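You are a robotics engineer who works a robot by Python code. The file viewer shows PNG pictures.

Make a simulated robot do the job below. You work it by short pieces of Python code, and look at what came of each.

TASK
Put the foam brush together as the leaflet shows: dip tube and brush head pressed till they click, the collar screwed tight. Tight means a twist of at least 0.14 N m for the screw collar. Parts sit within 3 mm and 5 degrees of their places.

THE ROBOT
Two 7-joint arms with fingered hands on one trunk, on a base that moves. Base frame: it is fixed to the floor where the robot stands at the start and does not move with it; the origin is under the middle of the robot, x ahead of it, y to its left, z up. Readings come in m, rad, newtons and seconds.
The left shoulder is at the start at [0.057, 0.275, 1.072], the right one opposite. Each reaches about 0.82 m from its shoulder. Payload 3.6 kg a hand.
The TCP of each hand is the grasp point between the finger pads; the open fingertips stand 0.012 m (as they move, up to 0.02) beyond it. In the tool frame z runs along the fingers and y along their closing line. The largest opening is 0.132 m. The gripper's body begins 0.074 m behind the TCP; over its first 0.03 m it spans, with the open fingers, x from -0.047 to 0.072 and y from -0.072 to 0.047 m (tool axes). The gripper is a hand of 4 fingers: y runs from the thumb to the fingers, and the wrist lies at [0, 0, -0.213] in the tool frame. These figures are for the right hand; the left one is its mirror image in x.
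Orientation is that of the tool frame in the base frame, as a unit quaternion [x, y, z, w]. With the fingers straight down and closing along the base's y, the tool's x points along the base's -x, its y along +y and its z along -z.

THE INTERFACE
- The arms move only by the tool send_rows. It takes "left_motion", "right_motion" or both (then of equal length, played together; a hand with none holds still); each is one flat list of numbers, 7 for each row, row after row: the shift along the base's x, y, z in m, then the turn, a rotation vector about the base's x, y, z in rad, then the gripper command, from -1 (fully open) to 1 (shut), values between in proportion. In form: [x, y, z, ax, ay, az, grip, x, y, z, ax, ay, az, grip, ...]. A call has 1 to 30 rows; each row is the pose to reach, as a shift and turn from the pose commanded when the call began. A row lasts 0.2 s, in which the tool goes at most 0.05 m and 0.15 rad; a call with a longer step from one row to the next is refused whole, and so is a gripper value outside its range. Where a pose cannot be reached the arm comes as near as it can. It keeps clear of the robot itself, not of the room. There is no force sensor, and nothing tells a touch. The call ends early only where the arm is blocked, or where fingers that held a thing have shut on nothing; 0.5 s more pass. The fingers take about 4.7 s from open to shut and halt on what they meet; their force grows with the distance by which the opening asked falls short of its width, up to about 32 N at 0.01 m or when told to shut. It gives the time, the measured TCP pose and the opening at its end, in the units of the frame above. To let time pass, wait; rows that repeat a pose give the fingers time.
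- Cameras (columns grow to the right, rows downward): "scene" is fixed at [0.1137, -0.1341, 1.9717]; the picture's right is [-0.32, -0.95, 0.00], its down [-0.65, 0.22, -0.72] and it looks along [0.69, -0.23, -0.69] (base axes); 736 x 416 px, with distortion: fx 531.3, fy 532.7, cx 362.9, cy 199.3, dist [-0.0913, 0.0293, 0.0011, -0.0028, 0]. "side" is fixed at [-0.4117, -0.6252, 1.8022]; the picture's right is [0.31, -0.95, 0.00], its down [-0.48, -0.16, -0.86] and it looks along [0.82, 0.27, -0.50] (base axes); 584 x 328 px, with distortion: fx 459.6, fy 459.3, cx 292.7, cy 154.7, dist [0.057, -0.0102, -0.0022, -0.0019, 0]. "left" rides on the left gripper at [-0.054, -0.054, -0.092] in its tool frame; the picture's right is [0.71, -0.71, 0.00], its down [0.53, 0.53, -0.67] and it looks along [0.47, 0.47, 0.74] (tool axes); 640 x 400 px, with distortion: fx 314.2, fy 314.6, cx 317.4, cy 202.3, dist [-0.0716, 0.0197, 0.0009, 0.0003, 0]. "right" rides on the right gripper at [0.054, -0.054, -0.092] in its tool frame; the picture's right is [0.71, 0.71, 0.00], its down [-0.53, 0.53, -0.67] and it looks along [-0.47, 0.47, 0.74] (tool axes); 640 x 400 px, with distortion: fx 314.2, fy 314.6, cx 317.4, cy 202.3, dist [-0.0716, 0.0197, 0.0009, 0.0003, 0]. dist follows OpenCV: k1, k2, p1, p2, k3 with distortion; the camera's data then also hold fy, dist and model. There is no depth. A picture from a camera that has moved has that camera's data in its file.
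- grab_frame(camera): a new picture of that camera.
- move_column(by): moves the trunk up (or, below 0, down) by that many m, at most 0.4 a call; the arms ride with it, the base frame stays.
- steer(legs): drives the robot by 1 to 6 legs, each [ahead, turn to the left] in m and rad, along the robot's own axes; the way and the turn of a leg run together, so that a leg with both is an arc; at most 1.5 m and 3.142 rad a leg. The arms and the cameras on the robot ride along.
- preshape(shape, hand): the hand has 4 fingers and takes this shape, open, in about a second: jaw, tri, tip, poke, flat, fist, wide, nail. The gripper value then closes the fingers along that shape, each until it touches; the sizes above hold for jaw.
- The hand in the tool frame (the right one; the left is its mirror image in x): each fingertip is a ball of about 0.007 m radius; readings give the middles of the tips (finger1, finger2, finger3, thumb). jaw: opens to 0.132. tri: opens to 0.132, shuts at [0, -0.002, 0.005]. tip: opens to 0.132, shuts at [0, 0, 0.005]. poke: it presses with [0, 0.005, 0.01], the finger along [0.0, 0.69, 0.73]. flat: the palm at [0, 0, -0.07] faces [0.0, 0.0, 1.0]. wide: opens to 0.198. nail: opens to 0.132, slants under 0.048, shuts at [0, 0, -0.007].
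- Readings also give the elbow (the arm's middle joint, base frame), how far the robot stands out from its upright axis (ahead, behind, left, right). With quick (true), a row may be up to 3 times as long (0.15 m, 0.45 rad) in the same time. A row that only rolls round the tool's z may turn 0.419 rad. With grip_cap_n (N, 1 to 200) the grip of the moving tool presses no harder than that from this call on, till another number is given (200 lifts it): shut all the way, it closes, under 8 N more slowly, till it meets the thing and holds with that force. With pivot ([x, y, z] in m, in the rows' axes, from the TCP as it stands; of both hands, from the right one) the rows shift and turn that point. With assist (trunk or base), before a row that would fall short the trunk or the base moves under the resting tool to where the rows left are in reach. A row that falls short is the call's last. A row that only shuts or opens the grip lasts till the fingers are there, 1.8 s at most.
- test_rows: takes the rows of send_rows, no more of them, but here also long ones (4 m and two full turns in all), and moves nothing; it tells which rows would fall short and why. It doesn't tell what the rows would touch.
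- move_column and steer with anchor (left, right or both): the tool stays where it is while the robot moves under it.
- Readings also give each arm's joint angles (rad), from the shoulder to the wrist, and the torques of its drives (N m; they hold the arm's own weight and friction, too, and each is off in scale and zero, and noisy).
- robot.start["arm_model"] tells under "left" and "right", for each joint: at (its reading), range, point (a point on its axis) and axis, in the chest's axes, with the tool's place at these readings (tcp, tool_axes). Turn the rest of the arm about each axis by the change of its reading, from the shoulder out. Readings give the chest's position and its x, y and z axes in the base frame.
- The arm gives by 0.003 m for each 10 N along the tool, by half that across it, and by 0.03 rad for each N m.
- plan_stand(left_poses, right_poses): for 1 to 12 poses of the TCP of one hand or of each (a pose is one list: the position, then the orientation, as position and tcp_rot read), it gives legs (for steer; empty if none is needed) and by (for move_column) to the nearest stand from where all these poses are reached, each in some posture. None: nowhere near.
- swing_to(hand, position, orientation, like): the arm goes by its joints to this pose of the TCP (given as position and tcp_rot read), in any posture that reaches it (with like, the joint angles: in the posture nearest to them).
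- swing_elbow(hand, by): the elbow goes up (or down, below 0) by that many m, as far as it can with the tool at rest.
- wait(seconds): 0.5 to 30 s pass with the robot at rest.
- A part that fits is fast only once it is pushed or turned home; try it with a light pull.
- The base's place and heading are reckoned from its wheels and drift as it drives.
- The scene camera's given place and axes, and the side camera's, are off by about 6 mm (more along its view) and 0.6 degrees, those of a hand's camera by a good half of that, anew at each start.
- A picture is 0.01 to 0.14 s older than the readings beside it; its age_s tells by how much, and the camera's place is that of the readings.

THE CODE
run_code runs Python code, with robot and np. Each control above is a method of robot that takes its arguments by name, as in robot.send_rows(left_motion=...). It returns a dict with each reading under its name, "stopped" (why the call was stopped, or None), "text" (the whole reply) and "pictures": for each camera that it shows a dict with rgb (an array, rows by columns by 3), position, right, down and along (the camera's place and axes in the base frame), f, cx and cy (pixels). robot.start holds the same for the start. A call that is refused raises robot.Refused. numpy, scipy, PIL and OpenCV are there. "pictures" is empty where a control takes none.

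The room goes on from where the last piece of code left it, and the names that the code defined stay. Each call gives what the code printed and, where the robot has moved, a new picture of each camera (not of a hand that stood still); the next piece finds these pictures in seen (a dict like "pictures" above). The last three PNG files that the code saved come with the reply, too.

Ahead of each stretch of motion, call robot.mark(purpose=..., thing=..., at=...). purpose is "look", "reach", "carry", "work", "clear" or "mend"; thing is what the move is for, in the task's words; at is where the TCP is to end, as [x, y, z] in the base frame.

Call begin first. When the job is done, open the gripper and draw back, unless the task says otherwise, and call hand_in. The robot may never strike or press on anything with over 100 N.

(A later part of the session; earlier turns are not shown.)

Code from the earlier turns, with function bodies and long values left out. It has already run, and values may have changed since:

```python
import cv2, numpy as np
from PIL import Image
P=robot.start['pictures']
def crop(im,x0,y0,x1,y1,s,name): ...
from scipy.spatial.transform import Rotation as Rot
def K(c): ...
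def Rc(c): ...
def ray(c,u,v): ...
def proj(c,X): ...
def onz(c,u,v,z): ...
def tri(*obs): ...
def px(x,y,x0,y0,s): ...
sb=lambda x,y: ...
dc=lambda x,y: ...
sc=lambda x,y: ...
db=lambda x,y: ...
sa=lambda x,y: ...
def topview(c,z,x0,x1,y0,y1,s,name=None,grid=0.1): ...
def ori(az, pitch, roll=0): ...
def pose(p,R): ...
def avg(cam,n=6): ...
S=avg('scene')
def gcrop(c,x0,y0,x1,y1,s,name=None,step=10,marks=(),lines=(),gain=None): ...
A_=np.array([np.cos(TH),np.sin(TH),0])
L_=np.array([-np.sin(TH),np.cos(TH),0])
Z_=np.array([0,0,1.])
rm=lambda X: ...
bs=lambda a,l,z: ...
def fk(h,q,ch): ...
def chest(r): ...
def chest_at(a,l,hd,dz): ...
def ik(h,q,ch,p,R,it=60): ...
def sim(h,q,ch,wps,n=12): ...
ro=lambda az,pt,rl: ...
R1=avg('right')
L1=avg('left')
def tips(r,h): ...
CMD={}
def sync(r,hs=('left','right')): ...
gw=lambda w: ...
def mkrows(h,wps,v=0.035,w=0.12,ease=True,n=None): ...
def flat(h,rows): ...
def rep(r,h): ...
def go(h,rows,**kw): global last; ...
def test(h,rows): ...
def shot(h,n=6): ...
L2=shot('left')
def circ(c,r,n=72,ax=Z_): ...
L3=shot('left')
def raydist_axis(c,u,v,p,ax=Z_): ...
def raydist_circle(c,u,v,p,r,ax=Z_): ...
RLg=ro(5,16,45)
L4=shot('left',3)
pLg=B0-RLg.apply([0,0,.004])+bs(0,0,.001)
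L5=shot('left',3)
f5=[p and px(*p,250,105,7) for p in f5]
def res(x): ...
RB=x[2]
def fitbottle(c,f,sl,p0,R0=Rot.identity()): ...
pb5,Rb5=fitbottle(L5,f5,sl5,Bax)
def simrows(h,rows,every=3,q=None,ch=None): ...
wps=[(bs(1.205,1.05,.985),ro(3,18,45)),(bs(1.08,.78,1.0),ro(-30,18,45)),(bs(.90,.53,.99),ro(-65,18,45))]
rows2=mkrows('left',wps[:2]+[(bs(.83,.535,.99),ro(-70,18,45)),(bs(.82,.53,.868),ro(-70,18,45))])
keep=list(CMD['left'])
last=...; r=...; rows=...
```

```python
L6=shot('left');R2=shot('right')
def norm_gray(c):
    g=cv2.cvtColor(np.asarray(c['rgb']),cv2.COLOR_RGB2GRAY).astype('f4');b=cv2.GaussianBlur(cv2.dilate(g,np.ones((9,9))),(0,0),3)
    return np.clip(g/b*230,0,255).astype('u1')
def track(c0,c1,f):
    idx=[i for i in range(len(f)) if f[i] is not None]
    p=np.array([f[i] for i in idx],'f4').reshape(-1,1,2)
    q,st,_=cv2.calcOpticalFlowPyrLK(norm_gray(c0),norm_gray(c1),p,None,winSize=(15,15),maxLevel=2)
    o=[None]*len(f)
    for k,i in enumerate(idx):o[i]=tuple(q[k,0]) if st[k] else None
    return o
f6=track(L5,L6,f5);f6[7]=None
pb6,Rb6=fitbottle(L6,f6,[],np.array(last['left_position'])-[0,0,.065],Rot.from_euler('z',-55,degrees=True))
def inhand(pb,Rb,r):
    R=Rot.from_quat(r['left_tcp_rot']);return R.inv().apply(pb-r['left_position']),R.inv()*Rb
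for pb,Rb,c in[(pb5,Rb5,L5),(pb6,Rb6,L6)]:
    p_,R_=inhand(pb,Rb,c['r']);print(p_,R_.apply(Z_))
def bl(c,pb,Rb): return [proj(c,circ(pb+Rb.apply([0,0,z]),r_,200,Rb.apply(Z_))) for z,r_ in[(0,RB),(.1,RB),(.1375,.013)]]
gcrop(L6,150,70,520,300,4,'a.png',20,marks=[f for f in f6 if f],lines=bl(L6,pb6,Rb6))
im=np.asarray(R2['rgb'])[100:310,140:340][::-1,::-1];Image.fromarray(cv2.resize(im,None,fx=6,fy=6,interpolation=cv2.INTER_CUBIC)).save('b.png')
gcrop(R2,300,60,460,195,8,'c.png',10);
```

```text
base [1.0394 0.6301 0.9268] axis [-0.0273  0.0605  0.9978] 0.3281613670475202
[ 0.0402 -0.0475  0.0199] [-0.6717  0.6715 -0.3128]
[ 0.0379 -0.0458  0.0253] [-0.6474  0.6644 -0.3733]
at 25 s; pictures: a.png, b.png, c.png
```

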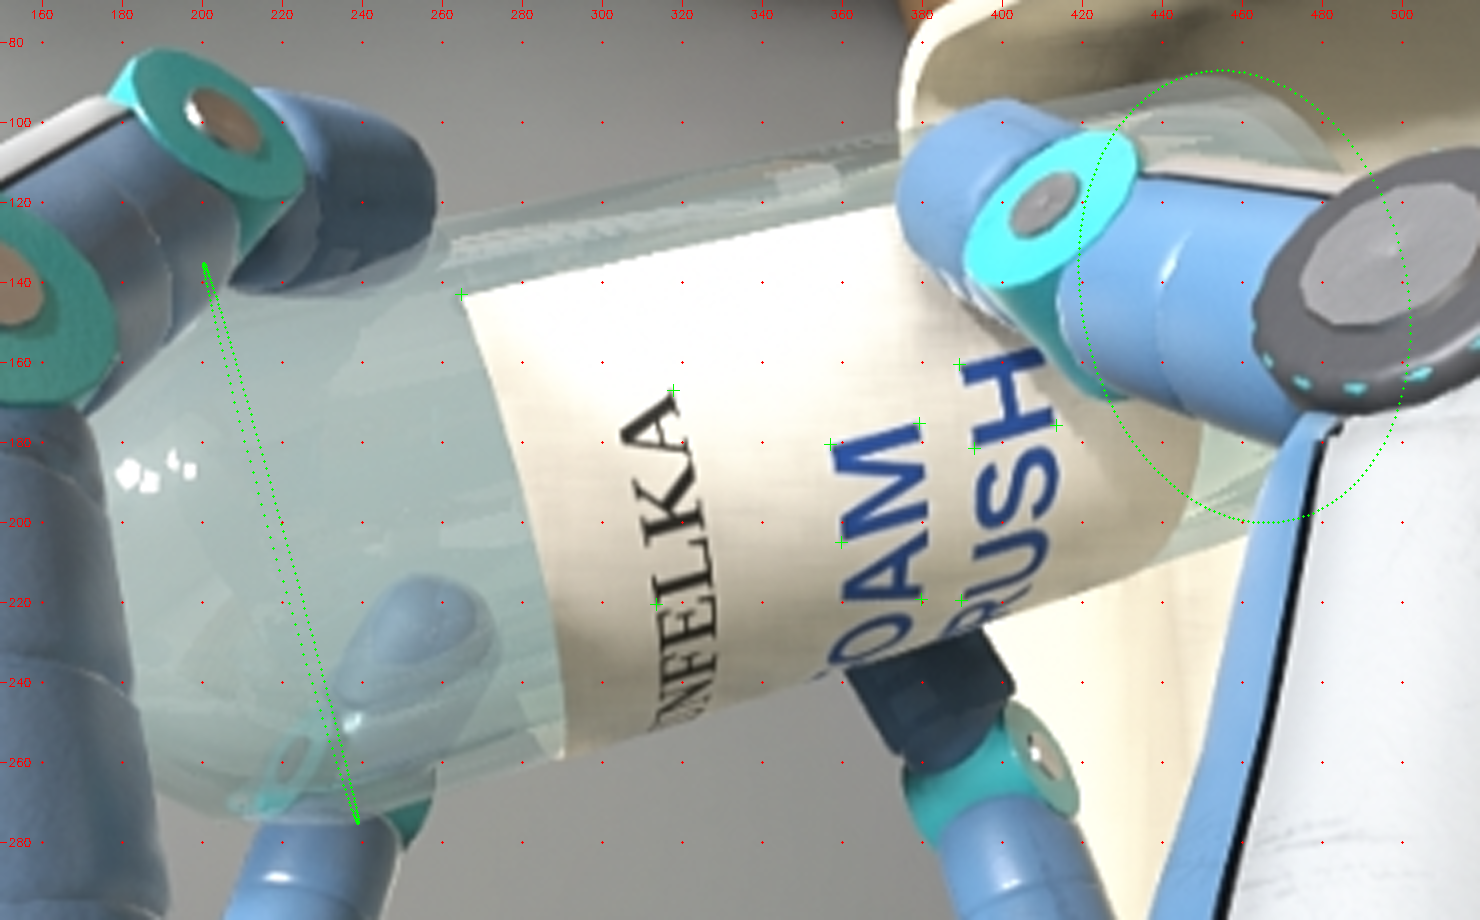

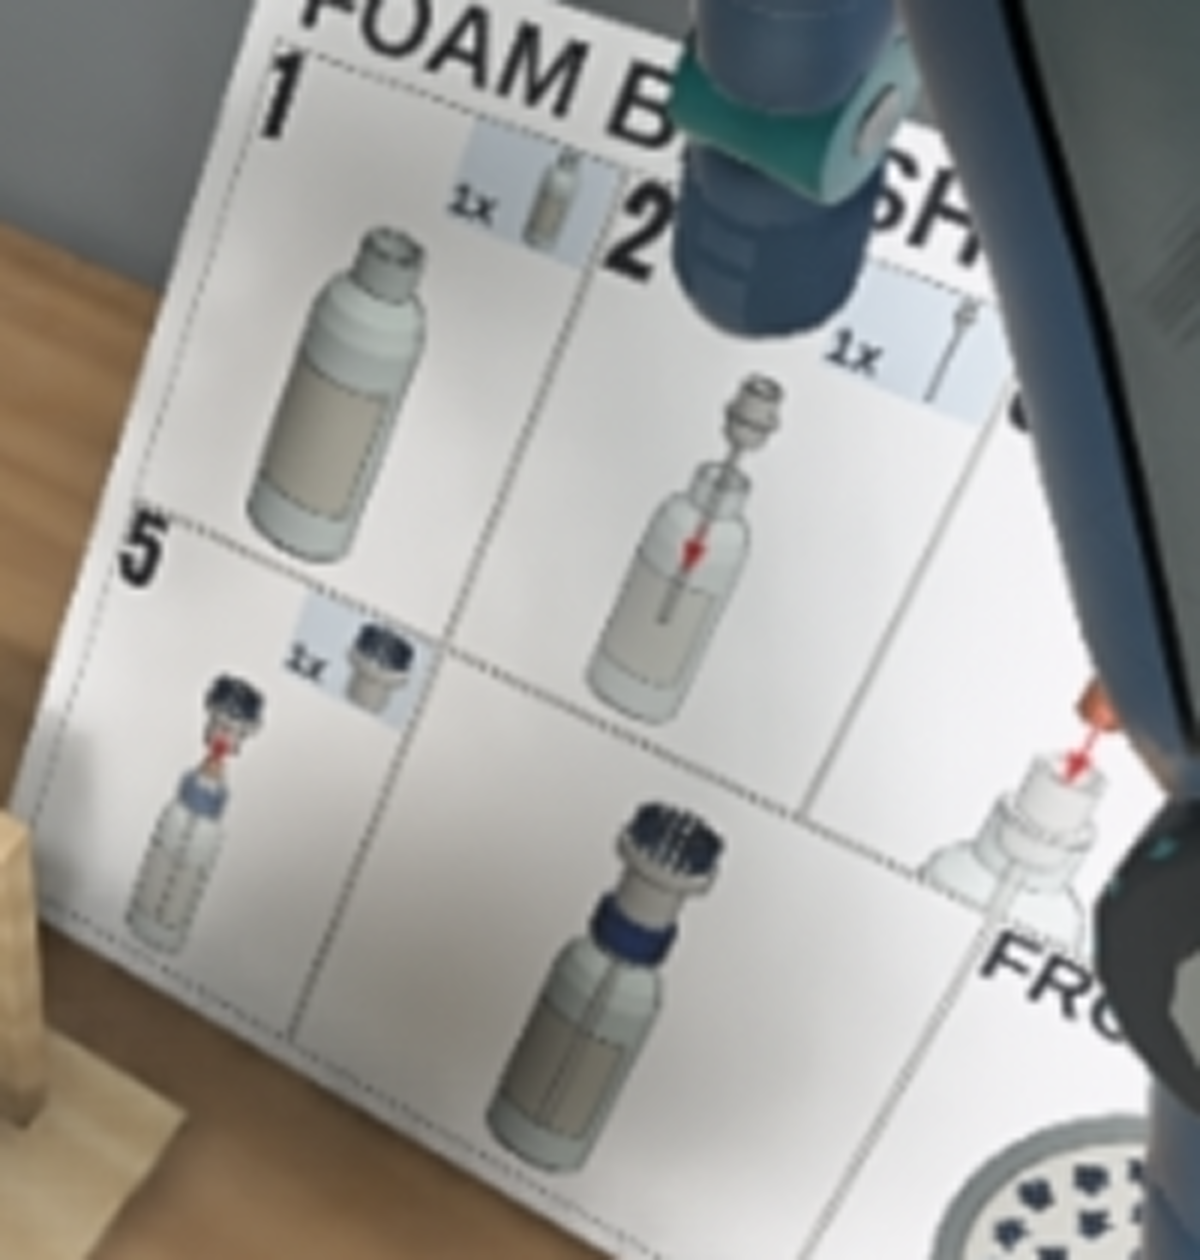

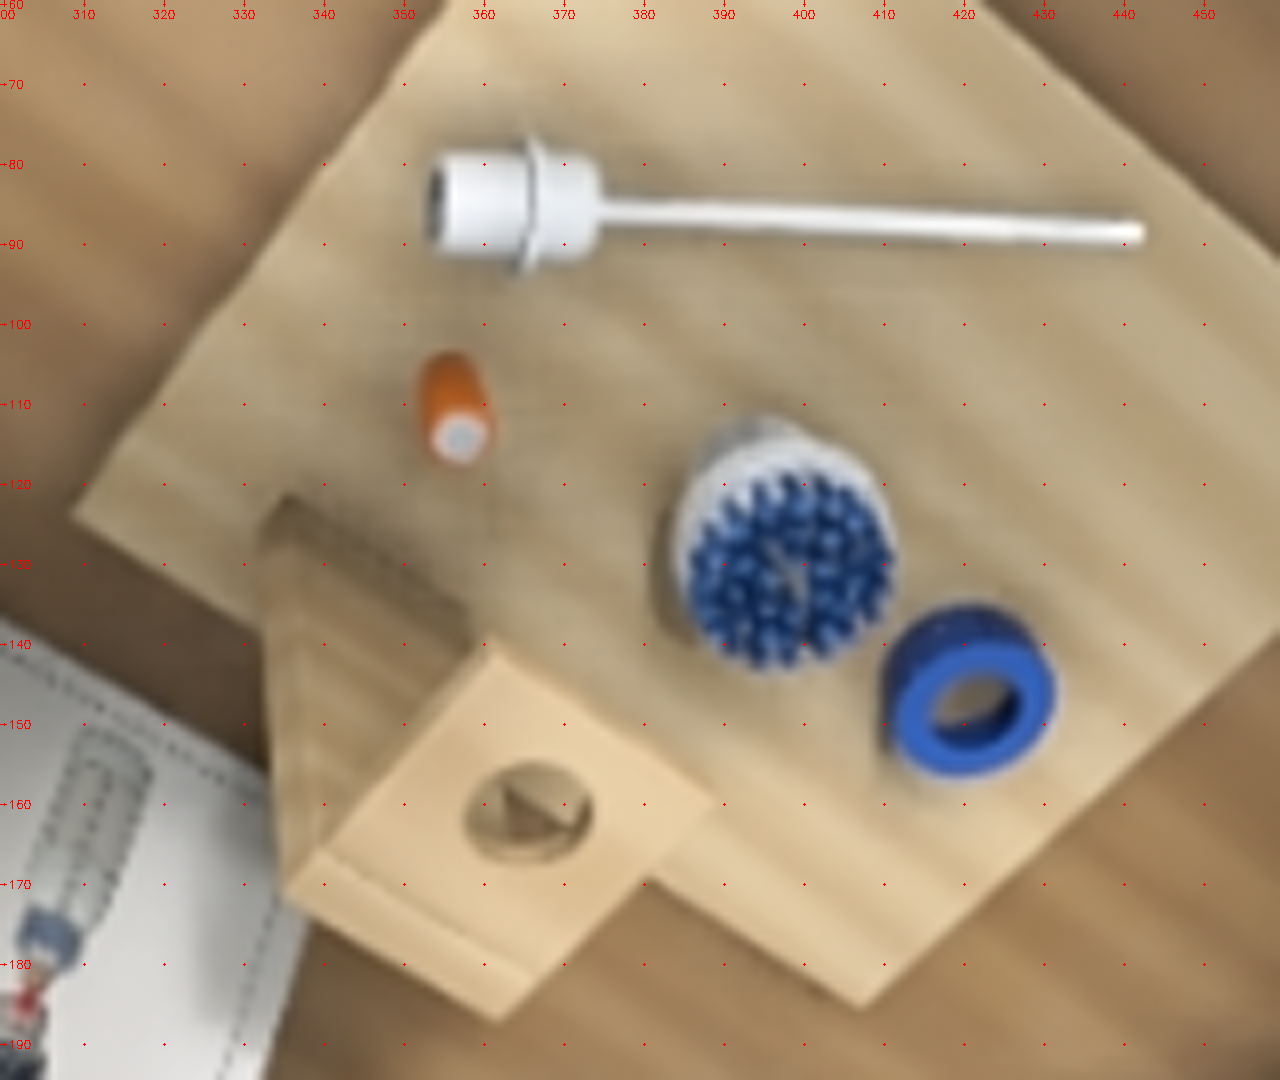

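```python
r=last=robot.steer(legs=[[-0.09,0.04]]);sync(r);rep(r,'left');print(rm(np.r_[r['robot x, y, heading'][:2],0]),np.degrees(r['robot x, y, heading'][2])+48)
L7=shot('left');R3=shot('right')
f7=track(L6,L7,f6)
pb7,Rb7=fitbottle(L7,f7,[],np.array(last['left_position'])-[0,0,.065],Rb6);p_,R_=inhand(pb7,Rb7,last);print(p_,R_.apply(Z_))
print(np.array([np.subtract(a,b) for a,b in zip(f7,f6) if a]).round(2).T)
```

```text
left t 26.3 stop None pos [0.9442 0.6716 0.9905] err mm [0. 0. 0.] rot err [0. 0. 0.] w 0.0618 
   q [0.557, 1.285, -0.702, 2.098, -2.313, 0.3, -1.861] elbow [0.625 1.045 1.081] chest [0.41  0.502 1.149]
[0.399  0.5019 0.    ] -7.23313145061136
base [0.9448 0.6647 0.9246] axis [-0.0295  0.058   0.9979] 0.32667288217490364
[ 0.0403 -0.0458  0.0259] [-0.6478  0.6648 -0.372 ]
[[-0.08 -0.09 -0.06 -0.06 -0.07 -0.03 -0.05 -0.03 -0.05 -0.11 -0.06]
 [-0.07 -0.06 -0.05 -0.05 -0.07 -0.06 -0.07 -0.06 -0.06 -0.04 -0.06]]
at 26 s; pictures: scene, right, left, side
```

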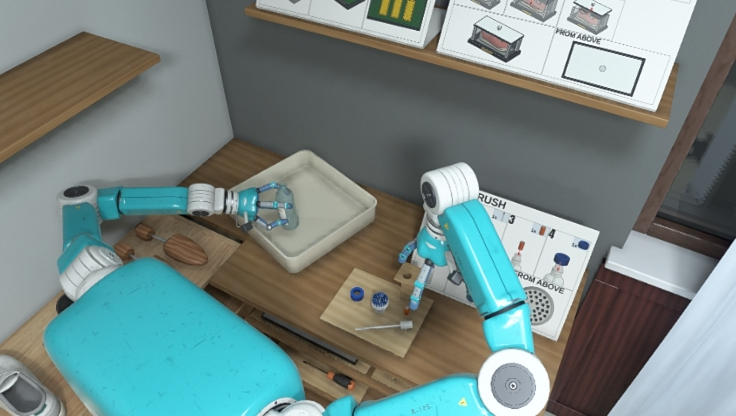

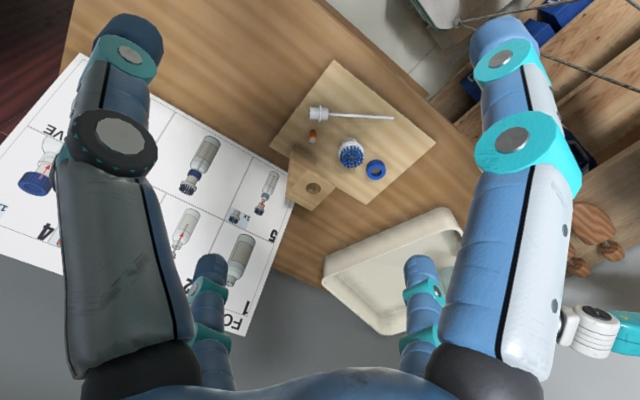

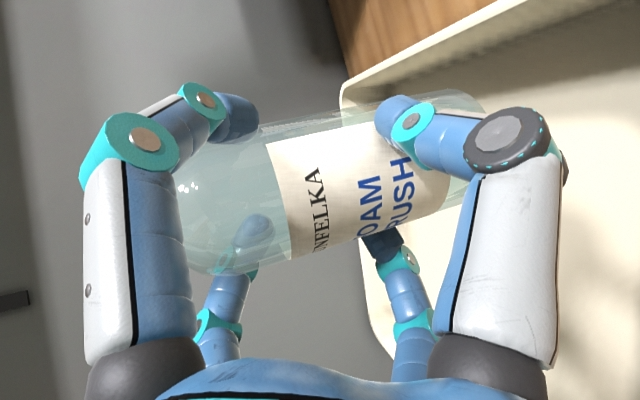

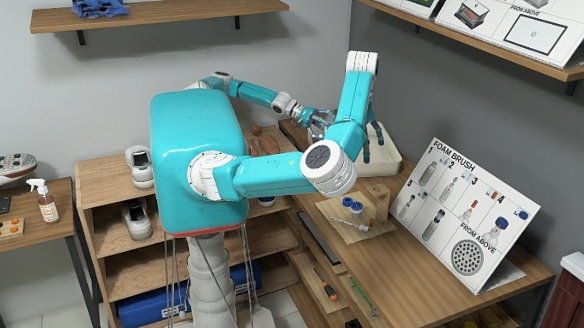

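```python
g=robot.grab_frame(camera='left');print(g['text']);print(g['pictures']['left']['position'],L7['position'],last['pictures'].get('left',{}).get('position'))
gcrop(R3,260,0,500,260,5,'a.png',20)
for k,uv,z in[('board fl',(366,205),.81),('board fr',(270.5,146),.81),('board nr',(335,60),.81),('board nl',(436,143),.81),('collar',(376.5,171),.83),('tray corner',(447,207),.885),('edge',(480,148),.803),('edge',(310,0),.803)]: print(k,rm(onz(R3,*uv,z)))
sl6=[(289.5,259.5),(350,240),(400,224),(455,206),(270,121.5),(320,111.5),(370,102)]
pb7,Rb7=fitbottle(L7,f7,sl6,pb7,Rb7)
def toolpose(c,h):
    sx=-1 if h=='left' else 1
    Rct=Rot.from_quat(robot.start[h+'_tcp_rot']).inv()*Rot.from_matrix(Rc(P[h]))
    tct=Rot.from_quat(robot.start[h+'_tcp_rot']).inv().apply(P[h]['position']-robot.start[h+'_position'])
    R=Rot.from_matrix(Rc(c))*Rct.inv();return c['position']-R.apply(tct),R,tct,Rct
for h,cs in(('left',(L2,L3,L4,L5,L6,L7)),('right',(R2,R3))):
    for c in cs:
        p,R,tct,Rct=toolpose(c,h);print(h,(p-c['r'][h+'_position'])*1e3,np.degrees((R*Rot.from_quat(c['r'][h+'_tcp_rot']).inv()).as_rotvec()))
    print(tct,Rct.as_matrix().T)
```

```text
taken
[ 1.0647 -0.1591  1.0177] [ 1.0647 -0.1591  1.0177] None
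board fl [0.9928 0.4908 0.81  ]
board fr [0.9944 0.2512 0.81  ]
board nr [0.8051 0.2462 0.81  ]
board nl [0.8023 0.4856 0.81  ]
collar [0.9066 0.4318 0.83  ]
tray corner [0.86   0.5581 0.885 ]
edge [0.7575 0.5657 0.803 ]
edge [0.7653 0.168  0.803 ]
base [0.9447 0.6648 0.9246] axis [-0.028   0.0567  0.998 ] 0.29556175515945127
left [-1.4804 -0.4495  0.6269] [ 0.1344 -0.192  -0.1314]
left [-1.4135 -0.6203 -0.2472] [ 0.1076 -0.0798 -0.2676]
left [-2.1983  0.362   1.8436] [ 0.1187 -0.0709 -0.1876]
left [-2.6118  0.0397  0.2459] [ 0.1315 -0.0229 -0.1024]
left [-1.0228 -0.1648  1.4554] [-0.1031 -0.1332  0.0142]
left [ 0.6658 -0.4616 -0.283 ] [-0.0194 -0.1533 -0.1117]
[-0.053  -0.0546 -0.0906] [[ 0.7051 -0.7091 -0.0005]
 [ 0.5267  0.5243 -0.6691]
 [ 0.4747  0.4715  0.7432]]
right [-1.1323  2.3023  4.1525] [-0.0184  0.0788  0.1045]
right [-1.8485  1.676   2.5364] [-0.0821  0.2164  0.055 ]
[ 0.0523 -0.054  -0.0915] [[ 0.7069  0.7073 -0.0004]
 [-0.5256  0.525  -0.6695]
 [-0.4733  0.4735  0.7428]]
at 26 s; pictures: a.png
```

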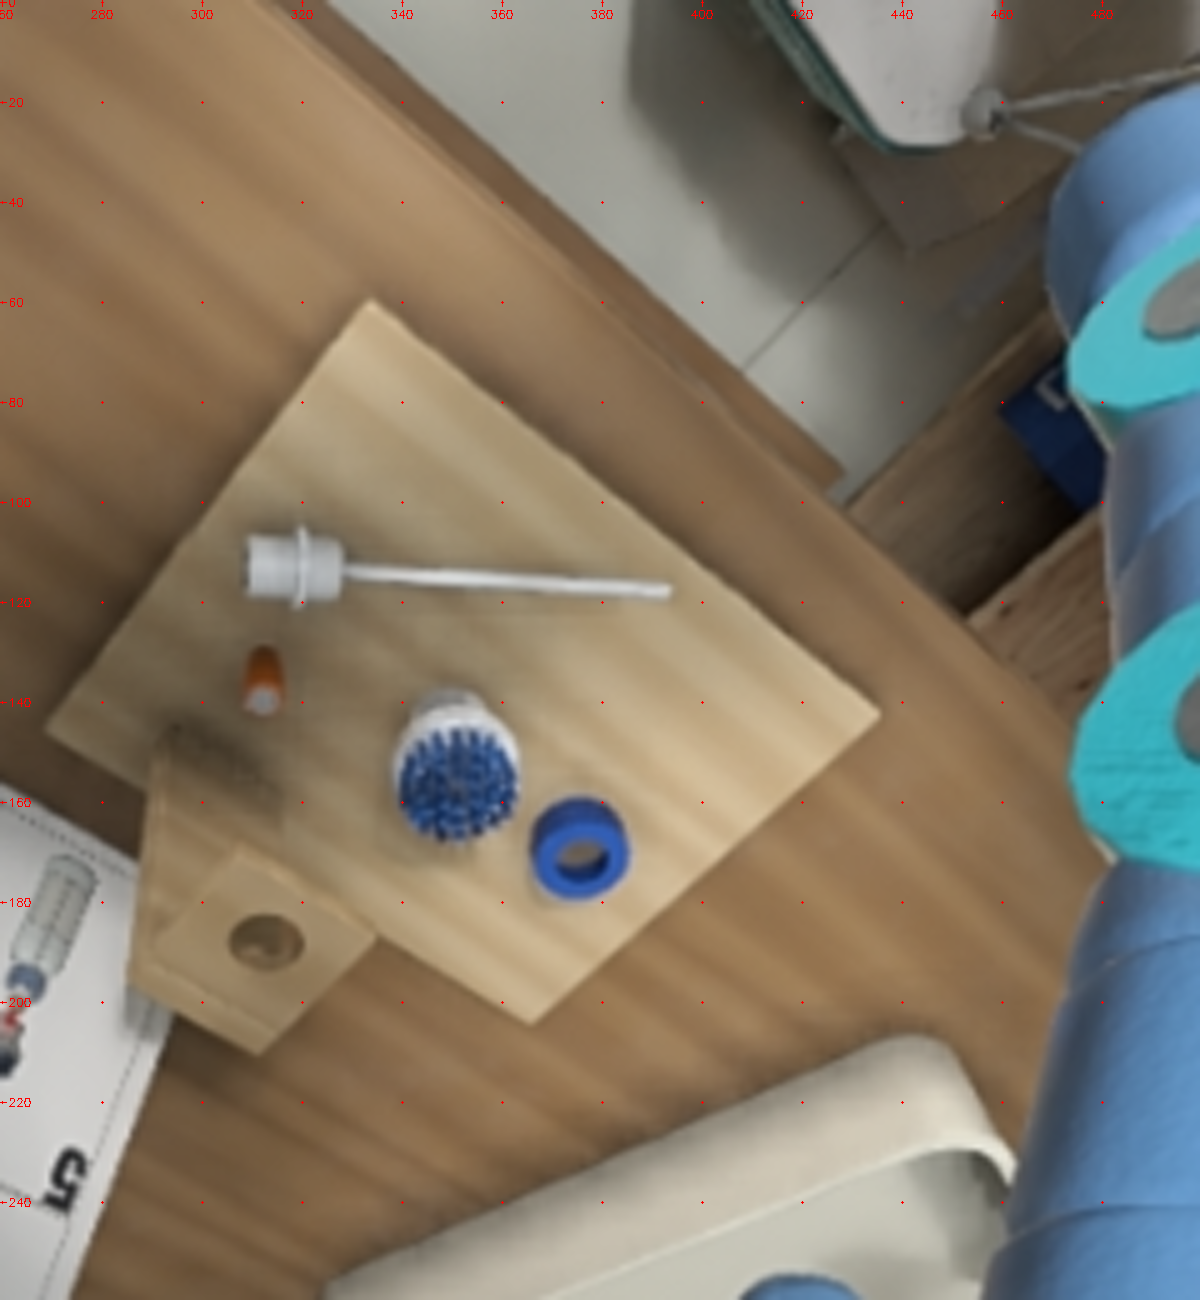

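```python
print('tray rim corner',rm(onz(R3,452,229,.882)),rm(onz(R3,446,207,.803)))
axh=np.array([-0.6478,0.6648,-0.372]);axh/=np.linalg.norm(axh)
Rn=ro(-72,22,45);a=Rn.apply(axh);RLs=Rot.from_rotvec(np.cross(a,Z_))*Rn;print(RLs.apply(axh))
pLs=bs(.820,.535,.8675)
rows=mkrows('left',[(bs(.835,.548,.972),RLs),(pLs+[0,0,.045],RLs),(pLs+[0,0,.004],RLs)],v=.03)
def safe(h,rows,zmin=.97,lmax=1.075):
    q=last[h+'_joint angles'];zs=[];em=0
    for p,R,g in rows:
        q,e=ik(h,q,chest(last),p,R);zs.append(rm(fk(h,q,chest(last))[0][3]));em=max(em,e)
    zs=np.array(zs);print('elbow zmin %.3f lmax %.3f lmin %.3f err %.4f'%(zs[:,2].min(),zs[:,1].max(),zs[:,1].min(),em));return zs[:,2].min()>zmin and zs[:,1].max()<lmax and em<.002
simrows('left',rows)
if safe('left',rows): r=go('left',rows);ra=r;print(r['left_joint torques'])
```

```text
tray rim corner [0.8914 0.6189 0.882 ] [0.8923 0.6399 0.803 ]
[ 0. -0.  1.]
2 [0.892 0.61  0.988] [ 0.61  1.21 -0.77  2.22 -2.33  0.38 -1.89] e 0.000 elb [0.64  1.03  1.068] wr [0.781 0.778 1.059]
5 [0.841 0.554 0.976] [ 0.78  1.17 -0.98  2.25 -2.2   0.35 -2.06] e 0.000 elb [0.671 1.01  1.076] wr [0.771 0.739 1.053]
8 [0.82  0.535 0.903] [ 0.66  1.03 -1.06  2.16 -2.34  0.29 -2.13] e 0.000 elb [0.663 0.993 1.025] wr [0.758 0.723 0.982]
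10 [0.82  0.535 0.871] [ 0.63  1.   -1.1   2.09 -2.37  0.23 -2.17] e 0.000 elb [0.659 0.988 1.011] wr [0.758 0.723 0.951]
elbow zmin 1.011 lmax 1.041 lmin 0.988 err 0.0002
left t 29.0 stop None pos [0.8209 0.5346 0.871 ] err mm [ 0.9 -0.4 -0.5] rot err [ 0.    0.05 -0.14] w 0.0618 
   q [0.627, 0.997, -1.098, 2.089, -2.332, 0.232, -2.204] elbow [0.658 0.987 1.009] chest [0.409 0.502 1.149]
  !! ["left joints allow a turn about the tool's z of: [1.396, -6.283]"]
[8.94, 5.93, 4.73, 5.92, -0.04, -0.77, 0.11]
at 29 s; pictures: scene, left, side
```

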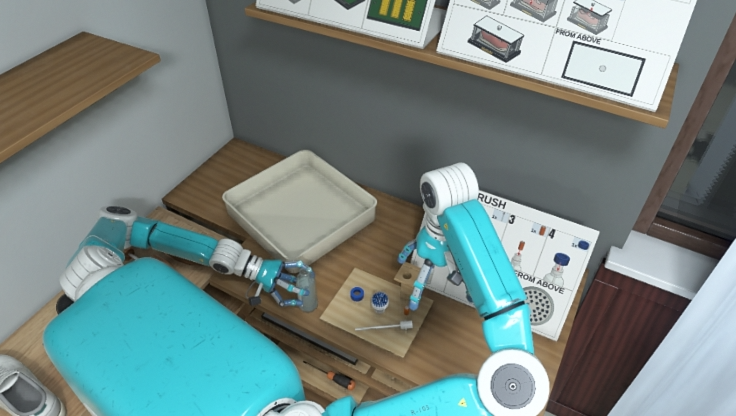

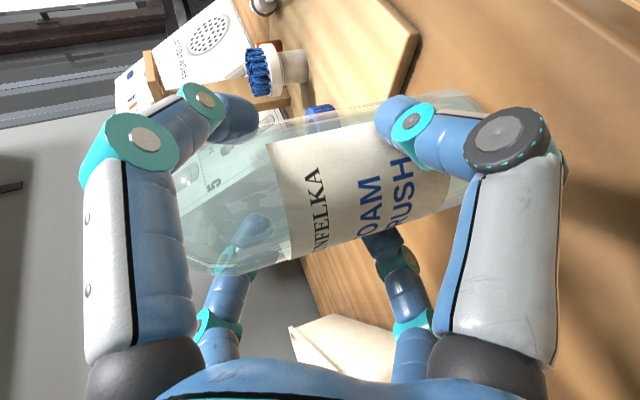

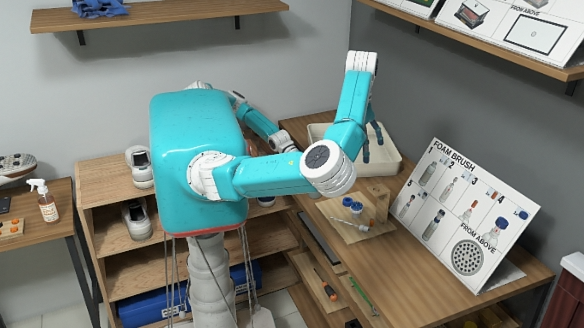

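```python
def wrench(h,r1,r0,full=False):
    P_,ax,T=fk(h,r1[h+'_joint angles'],chest(r1));J=np.vstack([np.cross(ax,P_[7]-P_[:7]).T,ax.T])
    dt=np.array(r1[h+'_joint torques'])-r0[h+'_joint torques'];w=1/np.array([.4,.4,.3,.3,.08,.08,.08])
    Jt=J.T if full else J[:3].T
    F=-np.linalg.lstsq(Jt*w[:,None],dt*w,rcond=None)[0]
    print('   dtau',dt.round(2),'F on hand',rm(F[:3]).round(1),(rm(F[3:]).round(2) if full else ''));return F
L8=shot('left')
r=go('left',[(pLs+[0,0,.0015],RLs,1),(pLs+[0,0,-.001],RLs,1)]);wrench('left',r,ra)
L9=shot('left')
def flow(c0,c1,pts_,win=21):
    p=np.array(pts_,'f4').reshape(-1,1,2);g=lambda c:cv2.cvtColor(np.asarray(c['rgb']),cv2.COLOR_RGB2GRAY)
    q,st,_=cv2.calcOpticalFlowPyrLK(g(c0),g(c1),p,None,winSize=(win,win),maxLevel=2);return (q-p)[:,0]
print(flow(L8,L9,[(418,35),(258,70),(290,328),(210,33),(60,30),(370,200),(315,195)]))
```

```text
left t 29.9 stop None pos [0.8209 0.5339 0.8689] err mm [ 0.9 -1.1  2.4] rot err [-0.17 -0.12 -0.05] w 0.0618 
   q [0.623, 0.991, -1.103, 2.079, -2.335, 0.225, -2.208] elbow [0.657 0.987 1.01 ] chest [0.409 0.502 1.149]
  !! ["left joints allow a turn about the tool's z of: [1.396, -6.283]"]
   dtau [-1.39 -0.06 -1.28 -1.01  0.05  0.51 -0.03] F on hand [-0.2  1.   3.3] 
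[[-3.4013  0.6686]
 [-2.4674  0.4364]
 [-1.1976  0.7531]
 [-0.5408  0.0761]
 [ 0.6522  0.3772]
 [ 0.0441 -0.1249]
 [-0.1135  0.045 ]]
at 30 s; pictures: scene, side
```

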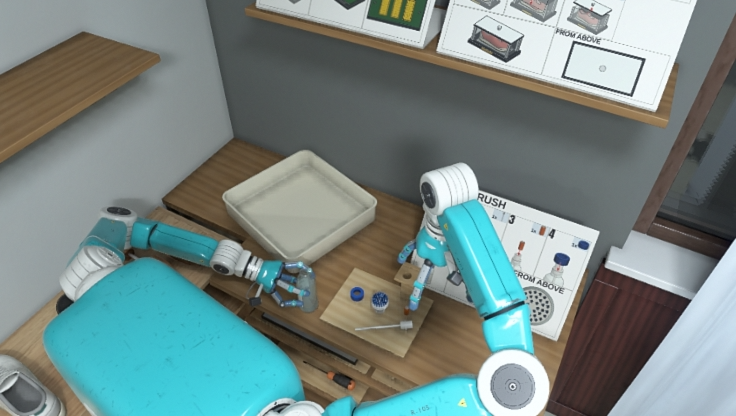

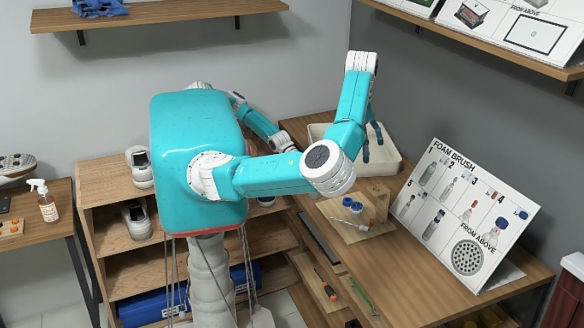

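```python
gcrop(R3,262,95,402,215,10,'a.png',10)
gcrop(L9,130,0,430,130,5,'b.png',20)
r1=lambda x,y:(R1,)+px(x,y,300,80,7);r2=lambda x,y:(R2,)+px(x,y,300,60,8)
for k,v in {'plate near-right':(r1(502,773),r2(492,645),(R3,307.5,168.5)),'plate near-left':(r1(738,913),r2(717,803),(R3,335,186.5)),'plate far-left':(r1(497,1114),r2(499,1022),(R3,311,210.7)),'plate far-right':(r1(270,1000),r2(283,897),(R3,285,196.5)),
 'hole':(r1(533,925),r2(529,812),(R3,313,188)),'board fr':(r1(48,531),r2(70,516),(R3,268.5,145.5)),'board fl':(r1(836,991),r2(861,1010),(R3,365.7,204.7)),
 'tube end':(r1(1157,265),r2(1145,232),(R3,394,117.7)),'pump top':(r1(430,243),r2(436,203),(R3,308.7,112.6)),'flange':(r1(527,243),r2(530,204),(R3,319.8,113)),'orange':(r1(452,478),r2(460,437),(R3,312.2,139.7)),'collar':(r1(964,724),r2(975,708),(R3,375.8,170.8))}.items():
    X,e=tri(*v);print(k,rm(X),e,rm(tri(*v[:2])[0]))
```

```text
plate near-right [0.9139 0.2795 0.9469] [0.0006, 0.0009, 0.0015] [0.9151 0.281  0.9455]
plate near-left [0.914  0.3306 0.9475] [0.0007, 0.0014, 0.0014] [0.9173 0.3362 0.941 ]
plate far-left [0.9729 0.3315 0.9483] [0.0008, 0.0012, 0.001] [0.9779 0.3378 0.9406]
plate far-right [0.9767 0.2843 0.9439] [0.0005, 0.0009, 0.0007] [0.98   0.2876 0.9386]
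hole [0.9358 0.3064 0.9466] [0.0004, 0.0008, 0.0006] [0.9383 0.3099 0.9418]
board fr [1.001  0.2509 0.8007] [0.0008, 0.0015, 0.001] [1.0092 0.2567 0.7842]
board fl [0.9923 0.4903 0.8106] [0.0005, 0.0012, 0.0009] [0.9973 0.4997 0.8005]
tube end [0.8147 0.386  0.815 ] [0.0006, 0.0012, 0.0008] [0.8158 0.3945 0.8024]
pump top [0.8923 0.2631 0.8269] [0.0007, 0.0012, 0.0008] [0.8974 0.2703 0.8084]
flange [0.8817 0.2779 0.8266] [0.0007, 0.0013, 0.0009] [0.8866 0.2862 0.807 ]
orange [0.9238 0.2945 0.838 ] [0.0005, 0.001, 0.0008] [0.9281 0.3003 0.8261]
collar [0.9087 0.4338 0.8274] [0.0003, 0.0017, 0.0014] [0.913  0.4446 0.8145]
at 30 s; pictures: a.png, b.png
```

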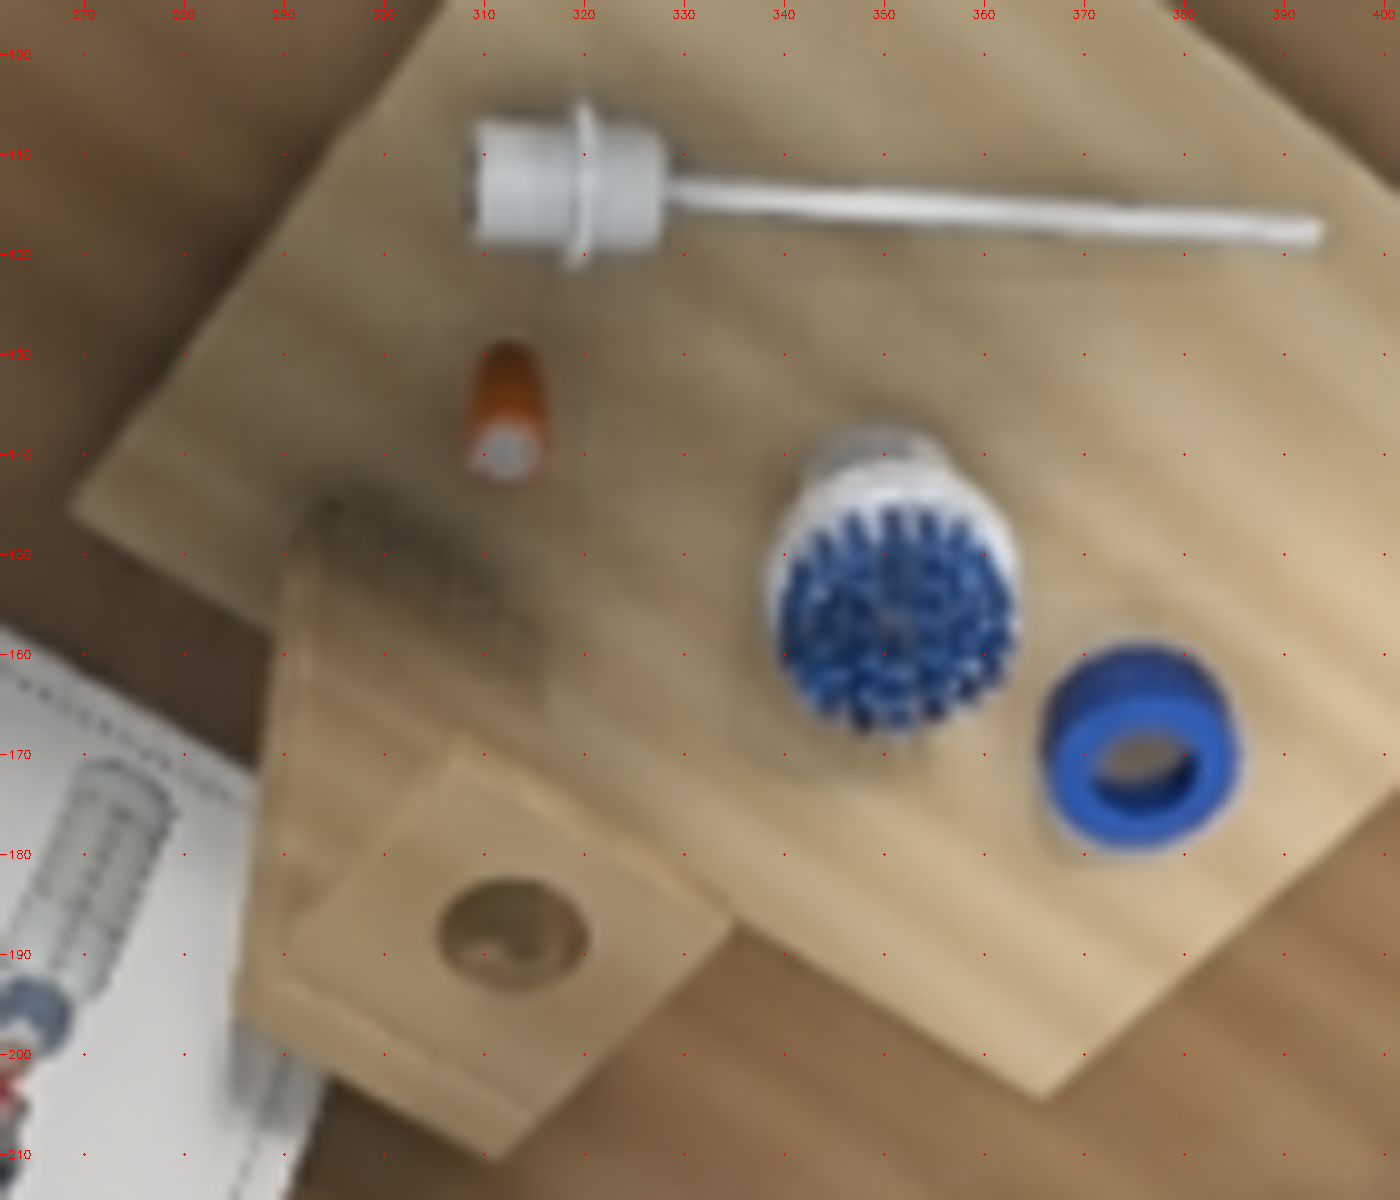

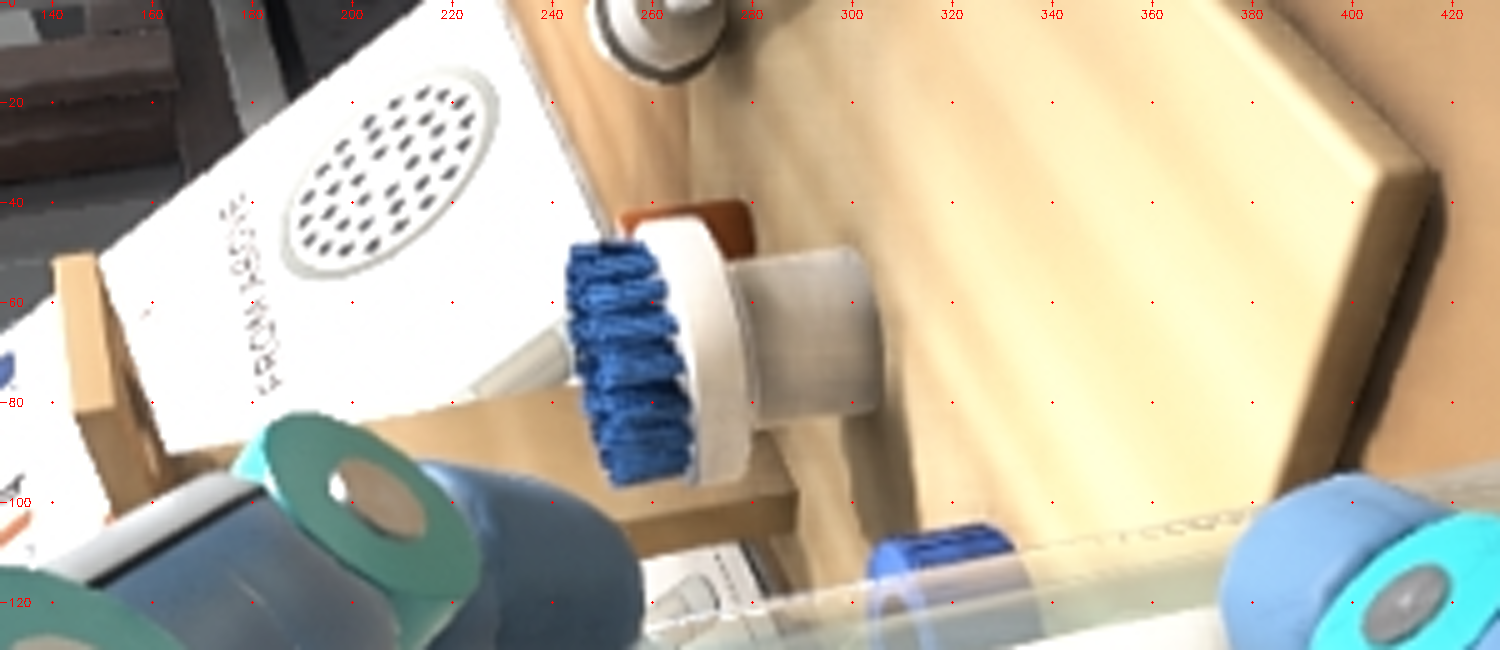

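```python
un=lambda v:np.array(v,float)/np.linalg.norm(v)
Ptop=bs(.8923,.2631,.8265);Pend=bs(.8147,.386,.8145);tax=un(Pend-Ptop)
th=un(tax*[1,1,0]);nh=np.cross(th,Z_);print(rm(th),rm(nh))
def grasp_ori(lean,phi):
    z=-un(Z_-np.tan(np.radians(lean))*th-np.tan(np.radians(phi))*nh);y=un(np.cross(z,tax));return Rot.from_matrix(np.array([np.cross(y,z),y,z]).T)
RG=grasp_ori(11,14);print(rm(RG.apply([0,1,0])),RG.inv().apply(tax))
pG=Ptop+tax*.0085-RG.apply([0,0,.006])
def insert_ori(hd,tt):
    # tt: tube axis in tool frame -> straight down; tool z heading hd (room)
    zt=np.array([0,0,1.]);f=un(zt-tt*(tt@zt));hw=np.cos(np.radians(hd))*A_+np.sin(np.radians(hd))*L_
    return Rot.from_matrix(np.array([-Z_,hw,np.cross(-Z_,hw)]).T@np.array([tt,f,np.cross(tt,f)]))
tt=RG.inv().apply(tax)
Bx=bs(.821,.532,0)
w1=[(pG-RG.apply([0,0,.11])+bs(-.03,-.02,0),RG),(pG,RG)]
rows=mkrows('right',w1);q=simrows('right',rows);test('right',rows)
keep=list(CMD['right']);CMD['right']=[pG,RG,1]
for hd in(45,65):
    RI=insert_ori(hd,tt);print('hd',hd,np.degrees((RI*RG.inv()).magnitude()))
    w2=[(pG-RG.apply([0,0,.11])+bs(-.03,-.02,0),RG),(Bx+[0,0,1.10],RI),(Bx+[0,0,.955],RI)]
    simrows('right',mkrows('right',w2),3,q)
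CMD['right']=keep
```

```text
[-0.5339  0.8456 -0.    ] [0.8456 0.5339 0.    ]
[0.8087 0.5346 0.2456] [ 0.9648 -0.      0.2632]
2 [0.781 0.18  1.14 ] [ 1.62  1.28 -1.03  1.82 -1.16  1.8   2.77] e 0.000 elb [ 0.582 -0.026  1.26 ] wr [0.781 0.163 1.353]
5 [0.81  0.194 1.043] [ 1.58  1.29 -1.32  1.87 -1.21  1.41  2.98] e 0.000 elb [ 0.581 -0.031  1.246] wr [0.803 0.155 1.252]
8 [0.841 0.214 0.95 ] [ 2.01  1.09 -2.22  1.82 -0.89  0.72  2.99] e 0.000 elb [0.616 0.028 1.312] wr [0.822 0.156 1.154]
11 [0.875 0.251 0.862] [ 1.84  0.83 -2.26  1.63 -0.81  0.53  2.99] e 0.000 elb [0.675 0.075 1.262] wr [0.853 0.19  1.065]
13 [0.887 0.269 0.832] [ 1.77  0.74 -2.24  1.54 -0.81  0.5   2.99] e 0.000 elb [0.692 0.094 1.236] wr [0.865 0.208 1.035]
14 rows: every row is in reach
right fingertips at the last pose, as now bent (base frame): [[0.808, -0.409, 0.842], [0.861, -0.495, 0.847], [0.779, -0.547, 0.817], [0.725, -0.46, 0.812]]
hd 45 116.38315052768272
2 [0.859 0.23  0.899] [ 1.93  0.95 -2.28  1.73 -0.82  0.57  2.98] e 0.000 elb [0.65  0.054 1.291] wr [0.837 0.17  1.103]
5 [0.842 0.224 0.959] [ 2.13  1.07 -2.35  1.92 -0.94  0.53  2.99] e 0.000 elb [0.608 0.04  1.337] wr [0.799 0.166 1.16 ]
8 [0.834 0.269 1.003] [ 2.4   0.95 -2.53  2.1  -1.05  0.25  2.99] e 0.008 elb [0.591 0.087 1.396] wr [0.759 0.207 1.193]
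11 [0.829 0.342 1.04 ] [ 2.57  0.78 -2.53  2.14 -1.12  0.08  2.99] e 0.033 elb [0.579 0.149 1.434] wr [0.742 0.267 1.225]
14 [0.825 0.423 1.07 ] [ 2.73  0.45 -2.53  2.3  -0.15 -0.49  2.08] e 0.000 elb [0.562 0.263 1.455] wr [0.682 0.337 1.202]
17 [0.822 0.492 1.09 ] [ 2.79  0.27 -2.46  2.27 -0.16 -0.73  1.98] e 0.000 elb [0.551 0.324 1.446] wr [0.669 0.382 1.188]
20 [0.821 0.53  1.1  ] [ 2.77  0.14 -2.48  2.24 -0.26 -0.98  1.84] e 0.000 elb [0.557 0.357 1.428] wr [0.672 0.392 1.164]
23 [0.821 0.532 1.048] [ 2.63  0.01 -2.52  2.21 -0.27 -1.2   1.74] e 0.000 elb [0.596 0.381 1.383] wr [0.676 0.387 1.104]
26 [0.821 0.532 0.955] [ 2.33 -0.12 -2.55  2.08 -0.23 -1.35  1.6 ] e 0.000 elb [0.654 0.385 1.3  ] wr [0.676 0.387 1.011]
hd 65 129.06930545438087
2 [0.859 0.23  0.9  ] [ 1.93  0.95 -2.28  1.73 -0.82  0.57  2.98] e 0.000 elb [0.65  0.054 1.291] wr [0.837 0.17  1.103]
5 [0.842 0.222 0.958] [ 2.1   1.09 -2.32  1.91 -0.91  0.55  2.94] e 0.000 elb [0.607 0.033 1.33 ] wr [0.802 0.16  1.157]
8 [0.835 0.26  0.998] [ 2.27  1.1  -2.41  2.09 -1.16  0.33  2.98] e 0.000 elb [0.586 0.044 1.365] wr [0.76  0.187 1.183]
11 [0.83  0.322 1.033] [ 2.45  0.96 -2.5   2.17 -1.3   0.06  2.99] e 0.013 elb [0.582 0.091 1.405] wr [0.74  0.226 1.203]
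14 [0.826 0.395 1.061] [ 2.53  0.77 -2.49  2.28 -0.39 -0.33  1.96] e 0.000 elb [0.59  0.151 1.427] wr [0.707 0.28  1.197]
17 [0.823 0.463 1.083] [ 2.52  0.64 -2.4   2.26 -0.48 -0.53  1.85] e 0.000 elb [0.603 0.19  1.426] wr [0.703 0.323 1.188]
20 [0.821 0.514 1.096] [ 2.47  0.55 -2.35  2.19 -0.64 -0.68  1.71] e 0.000 elb [0.621 0.213 1.413] wr [0.713 0.348 1.174]
23 [0.821 0.532 1.1  ] [ 2.39  0.54 -2.36  2.11 -0.91 -0.77  1.6 ] e 0.000 elb [0.64  0.21  1.394] wr [0.734 0.346 1.156]
26 [0.821 0.532 1.003] [ 2.16  0.38 -2.41  2.04 -0.88 -0.94  1.44] e 0.000 elb [0.69  0.235 1.323] wr [0.734 0.346 1.059]
28 [0.821 0.532 0.955] [ 2.04  0.3  -2.43  1.97 -0.89 -1.    1.39] e 0.000 elb [0.708 0.242 1.28 ] wr [0.734 0.346 1.011]
at 30 s; pictures: scene, side
```

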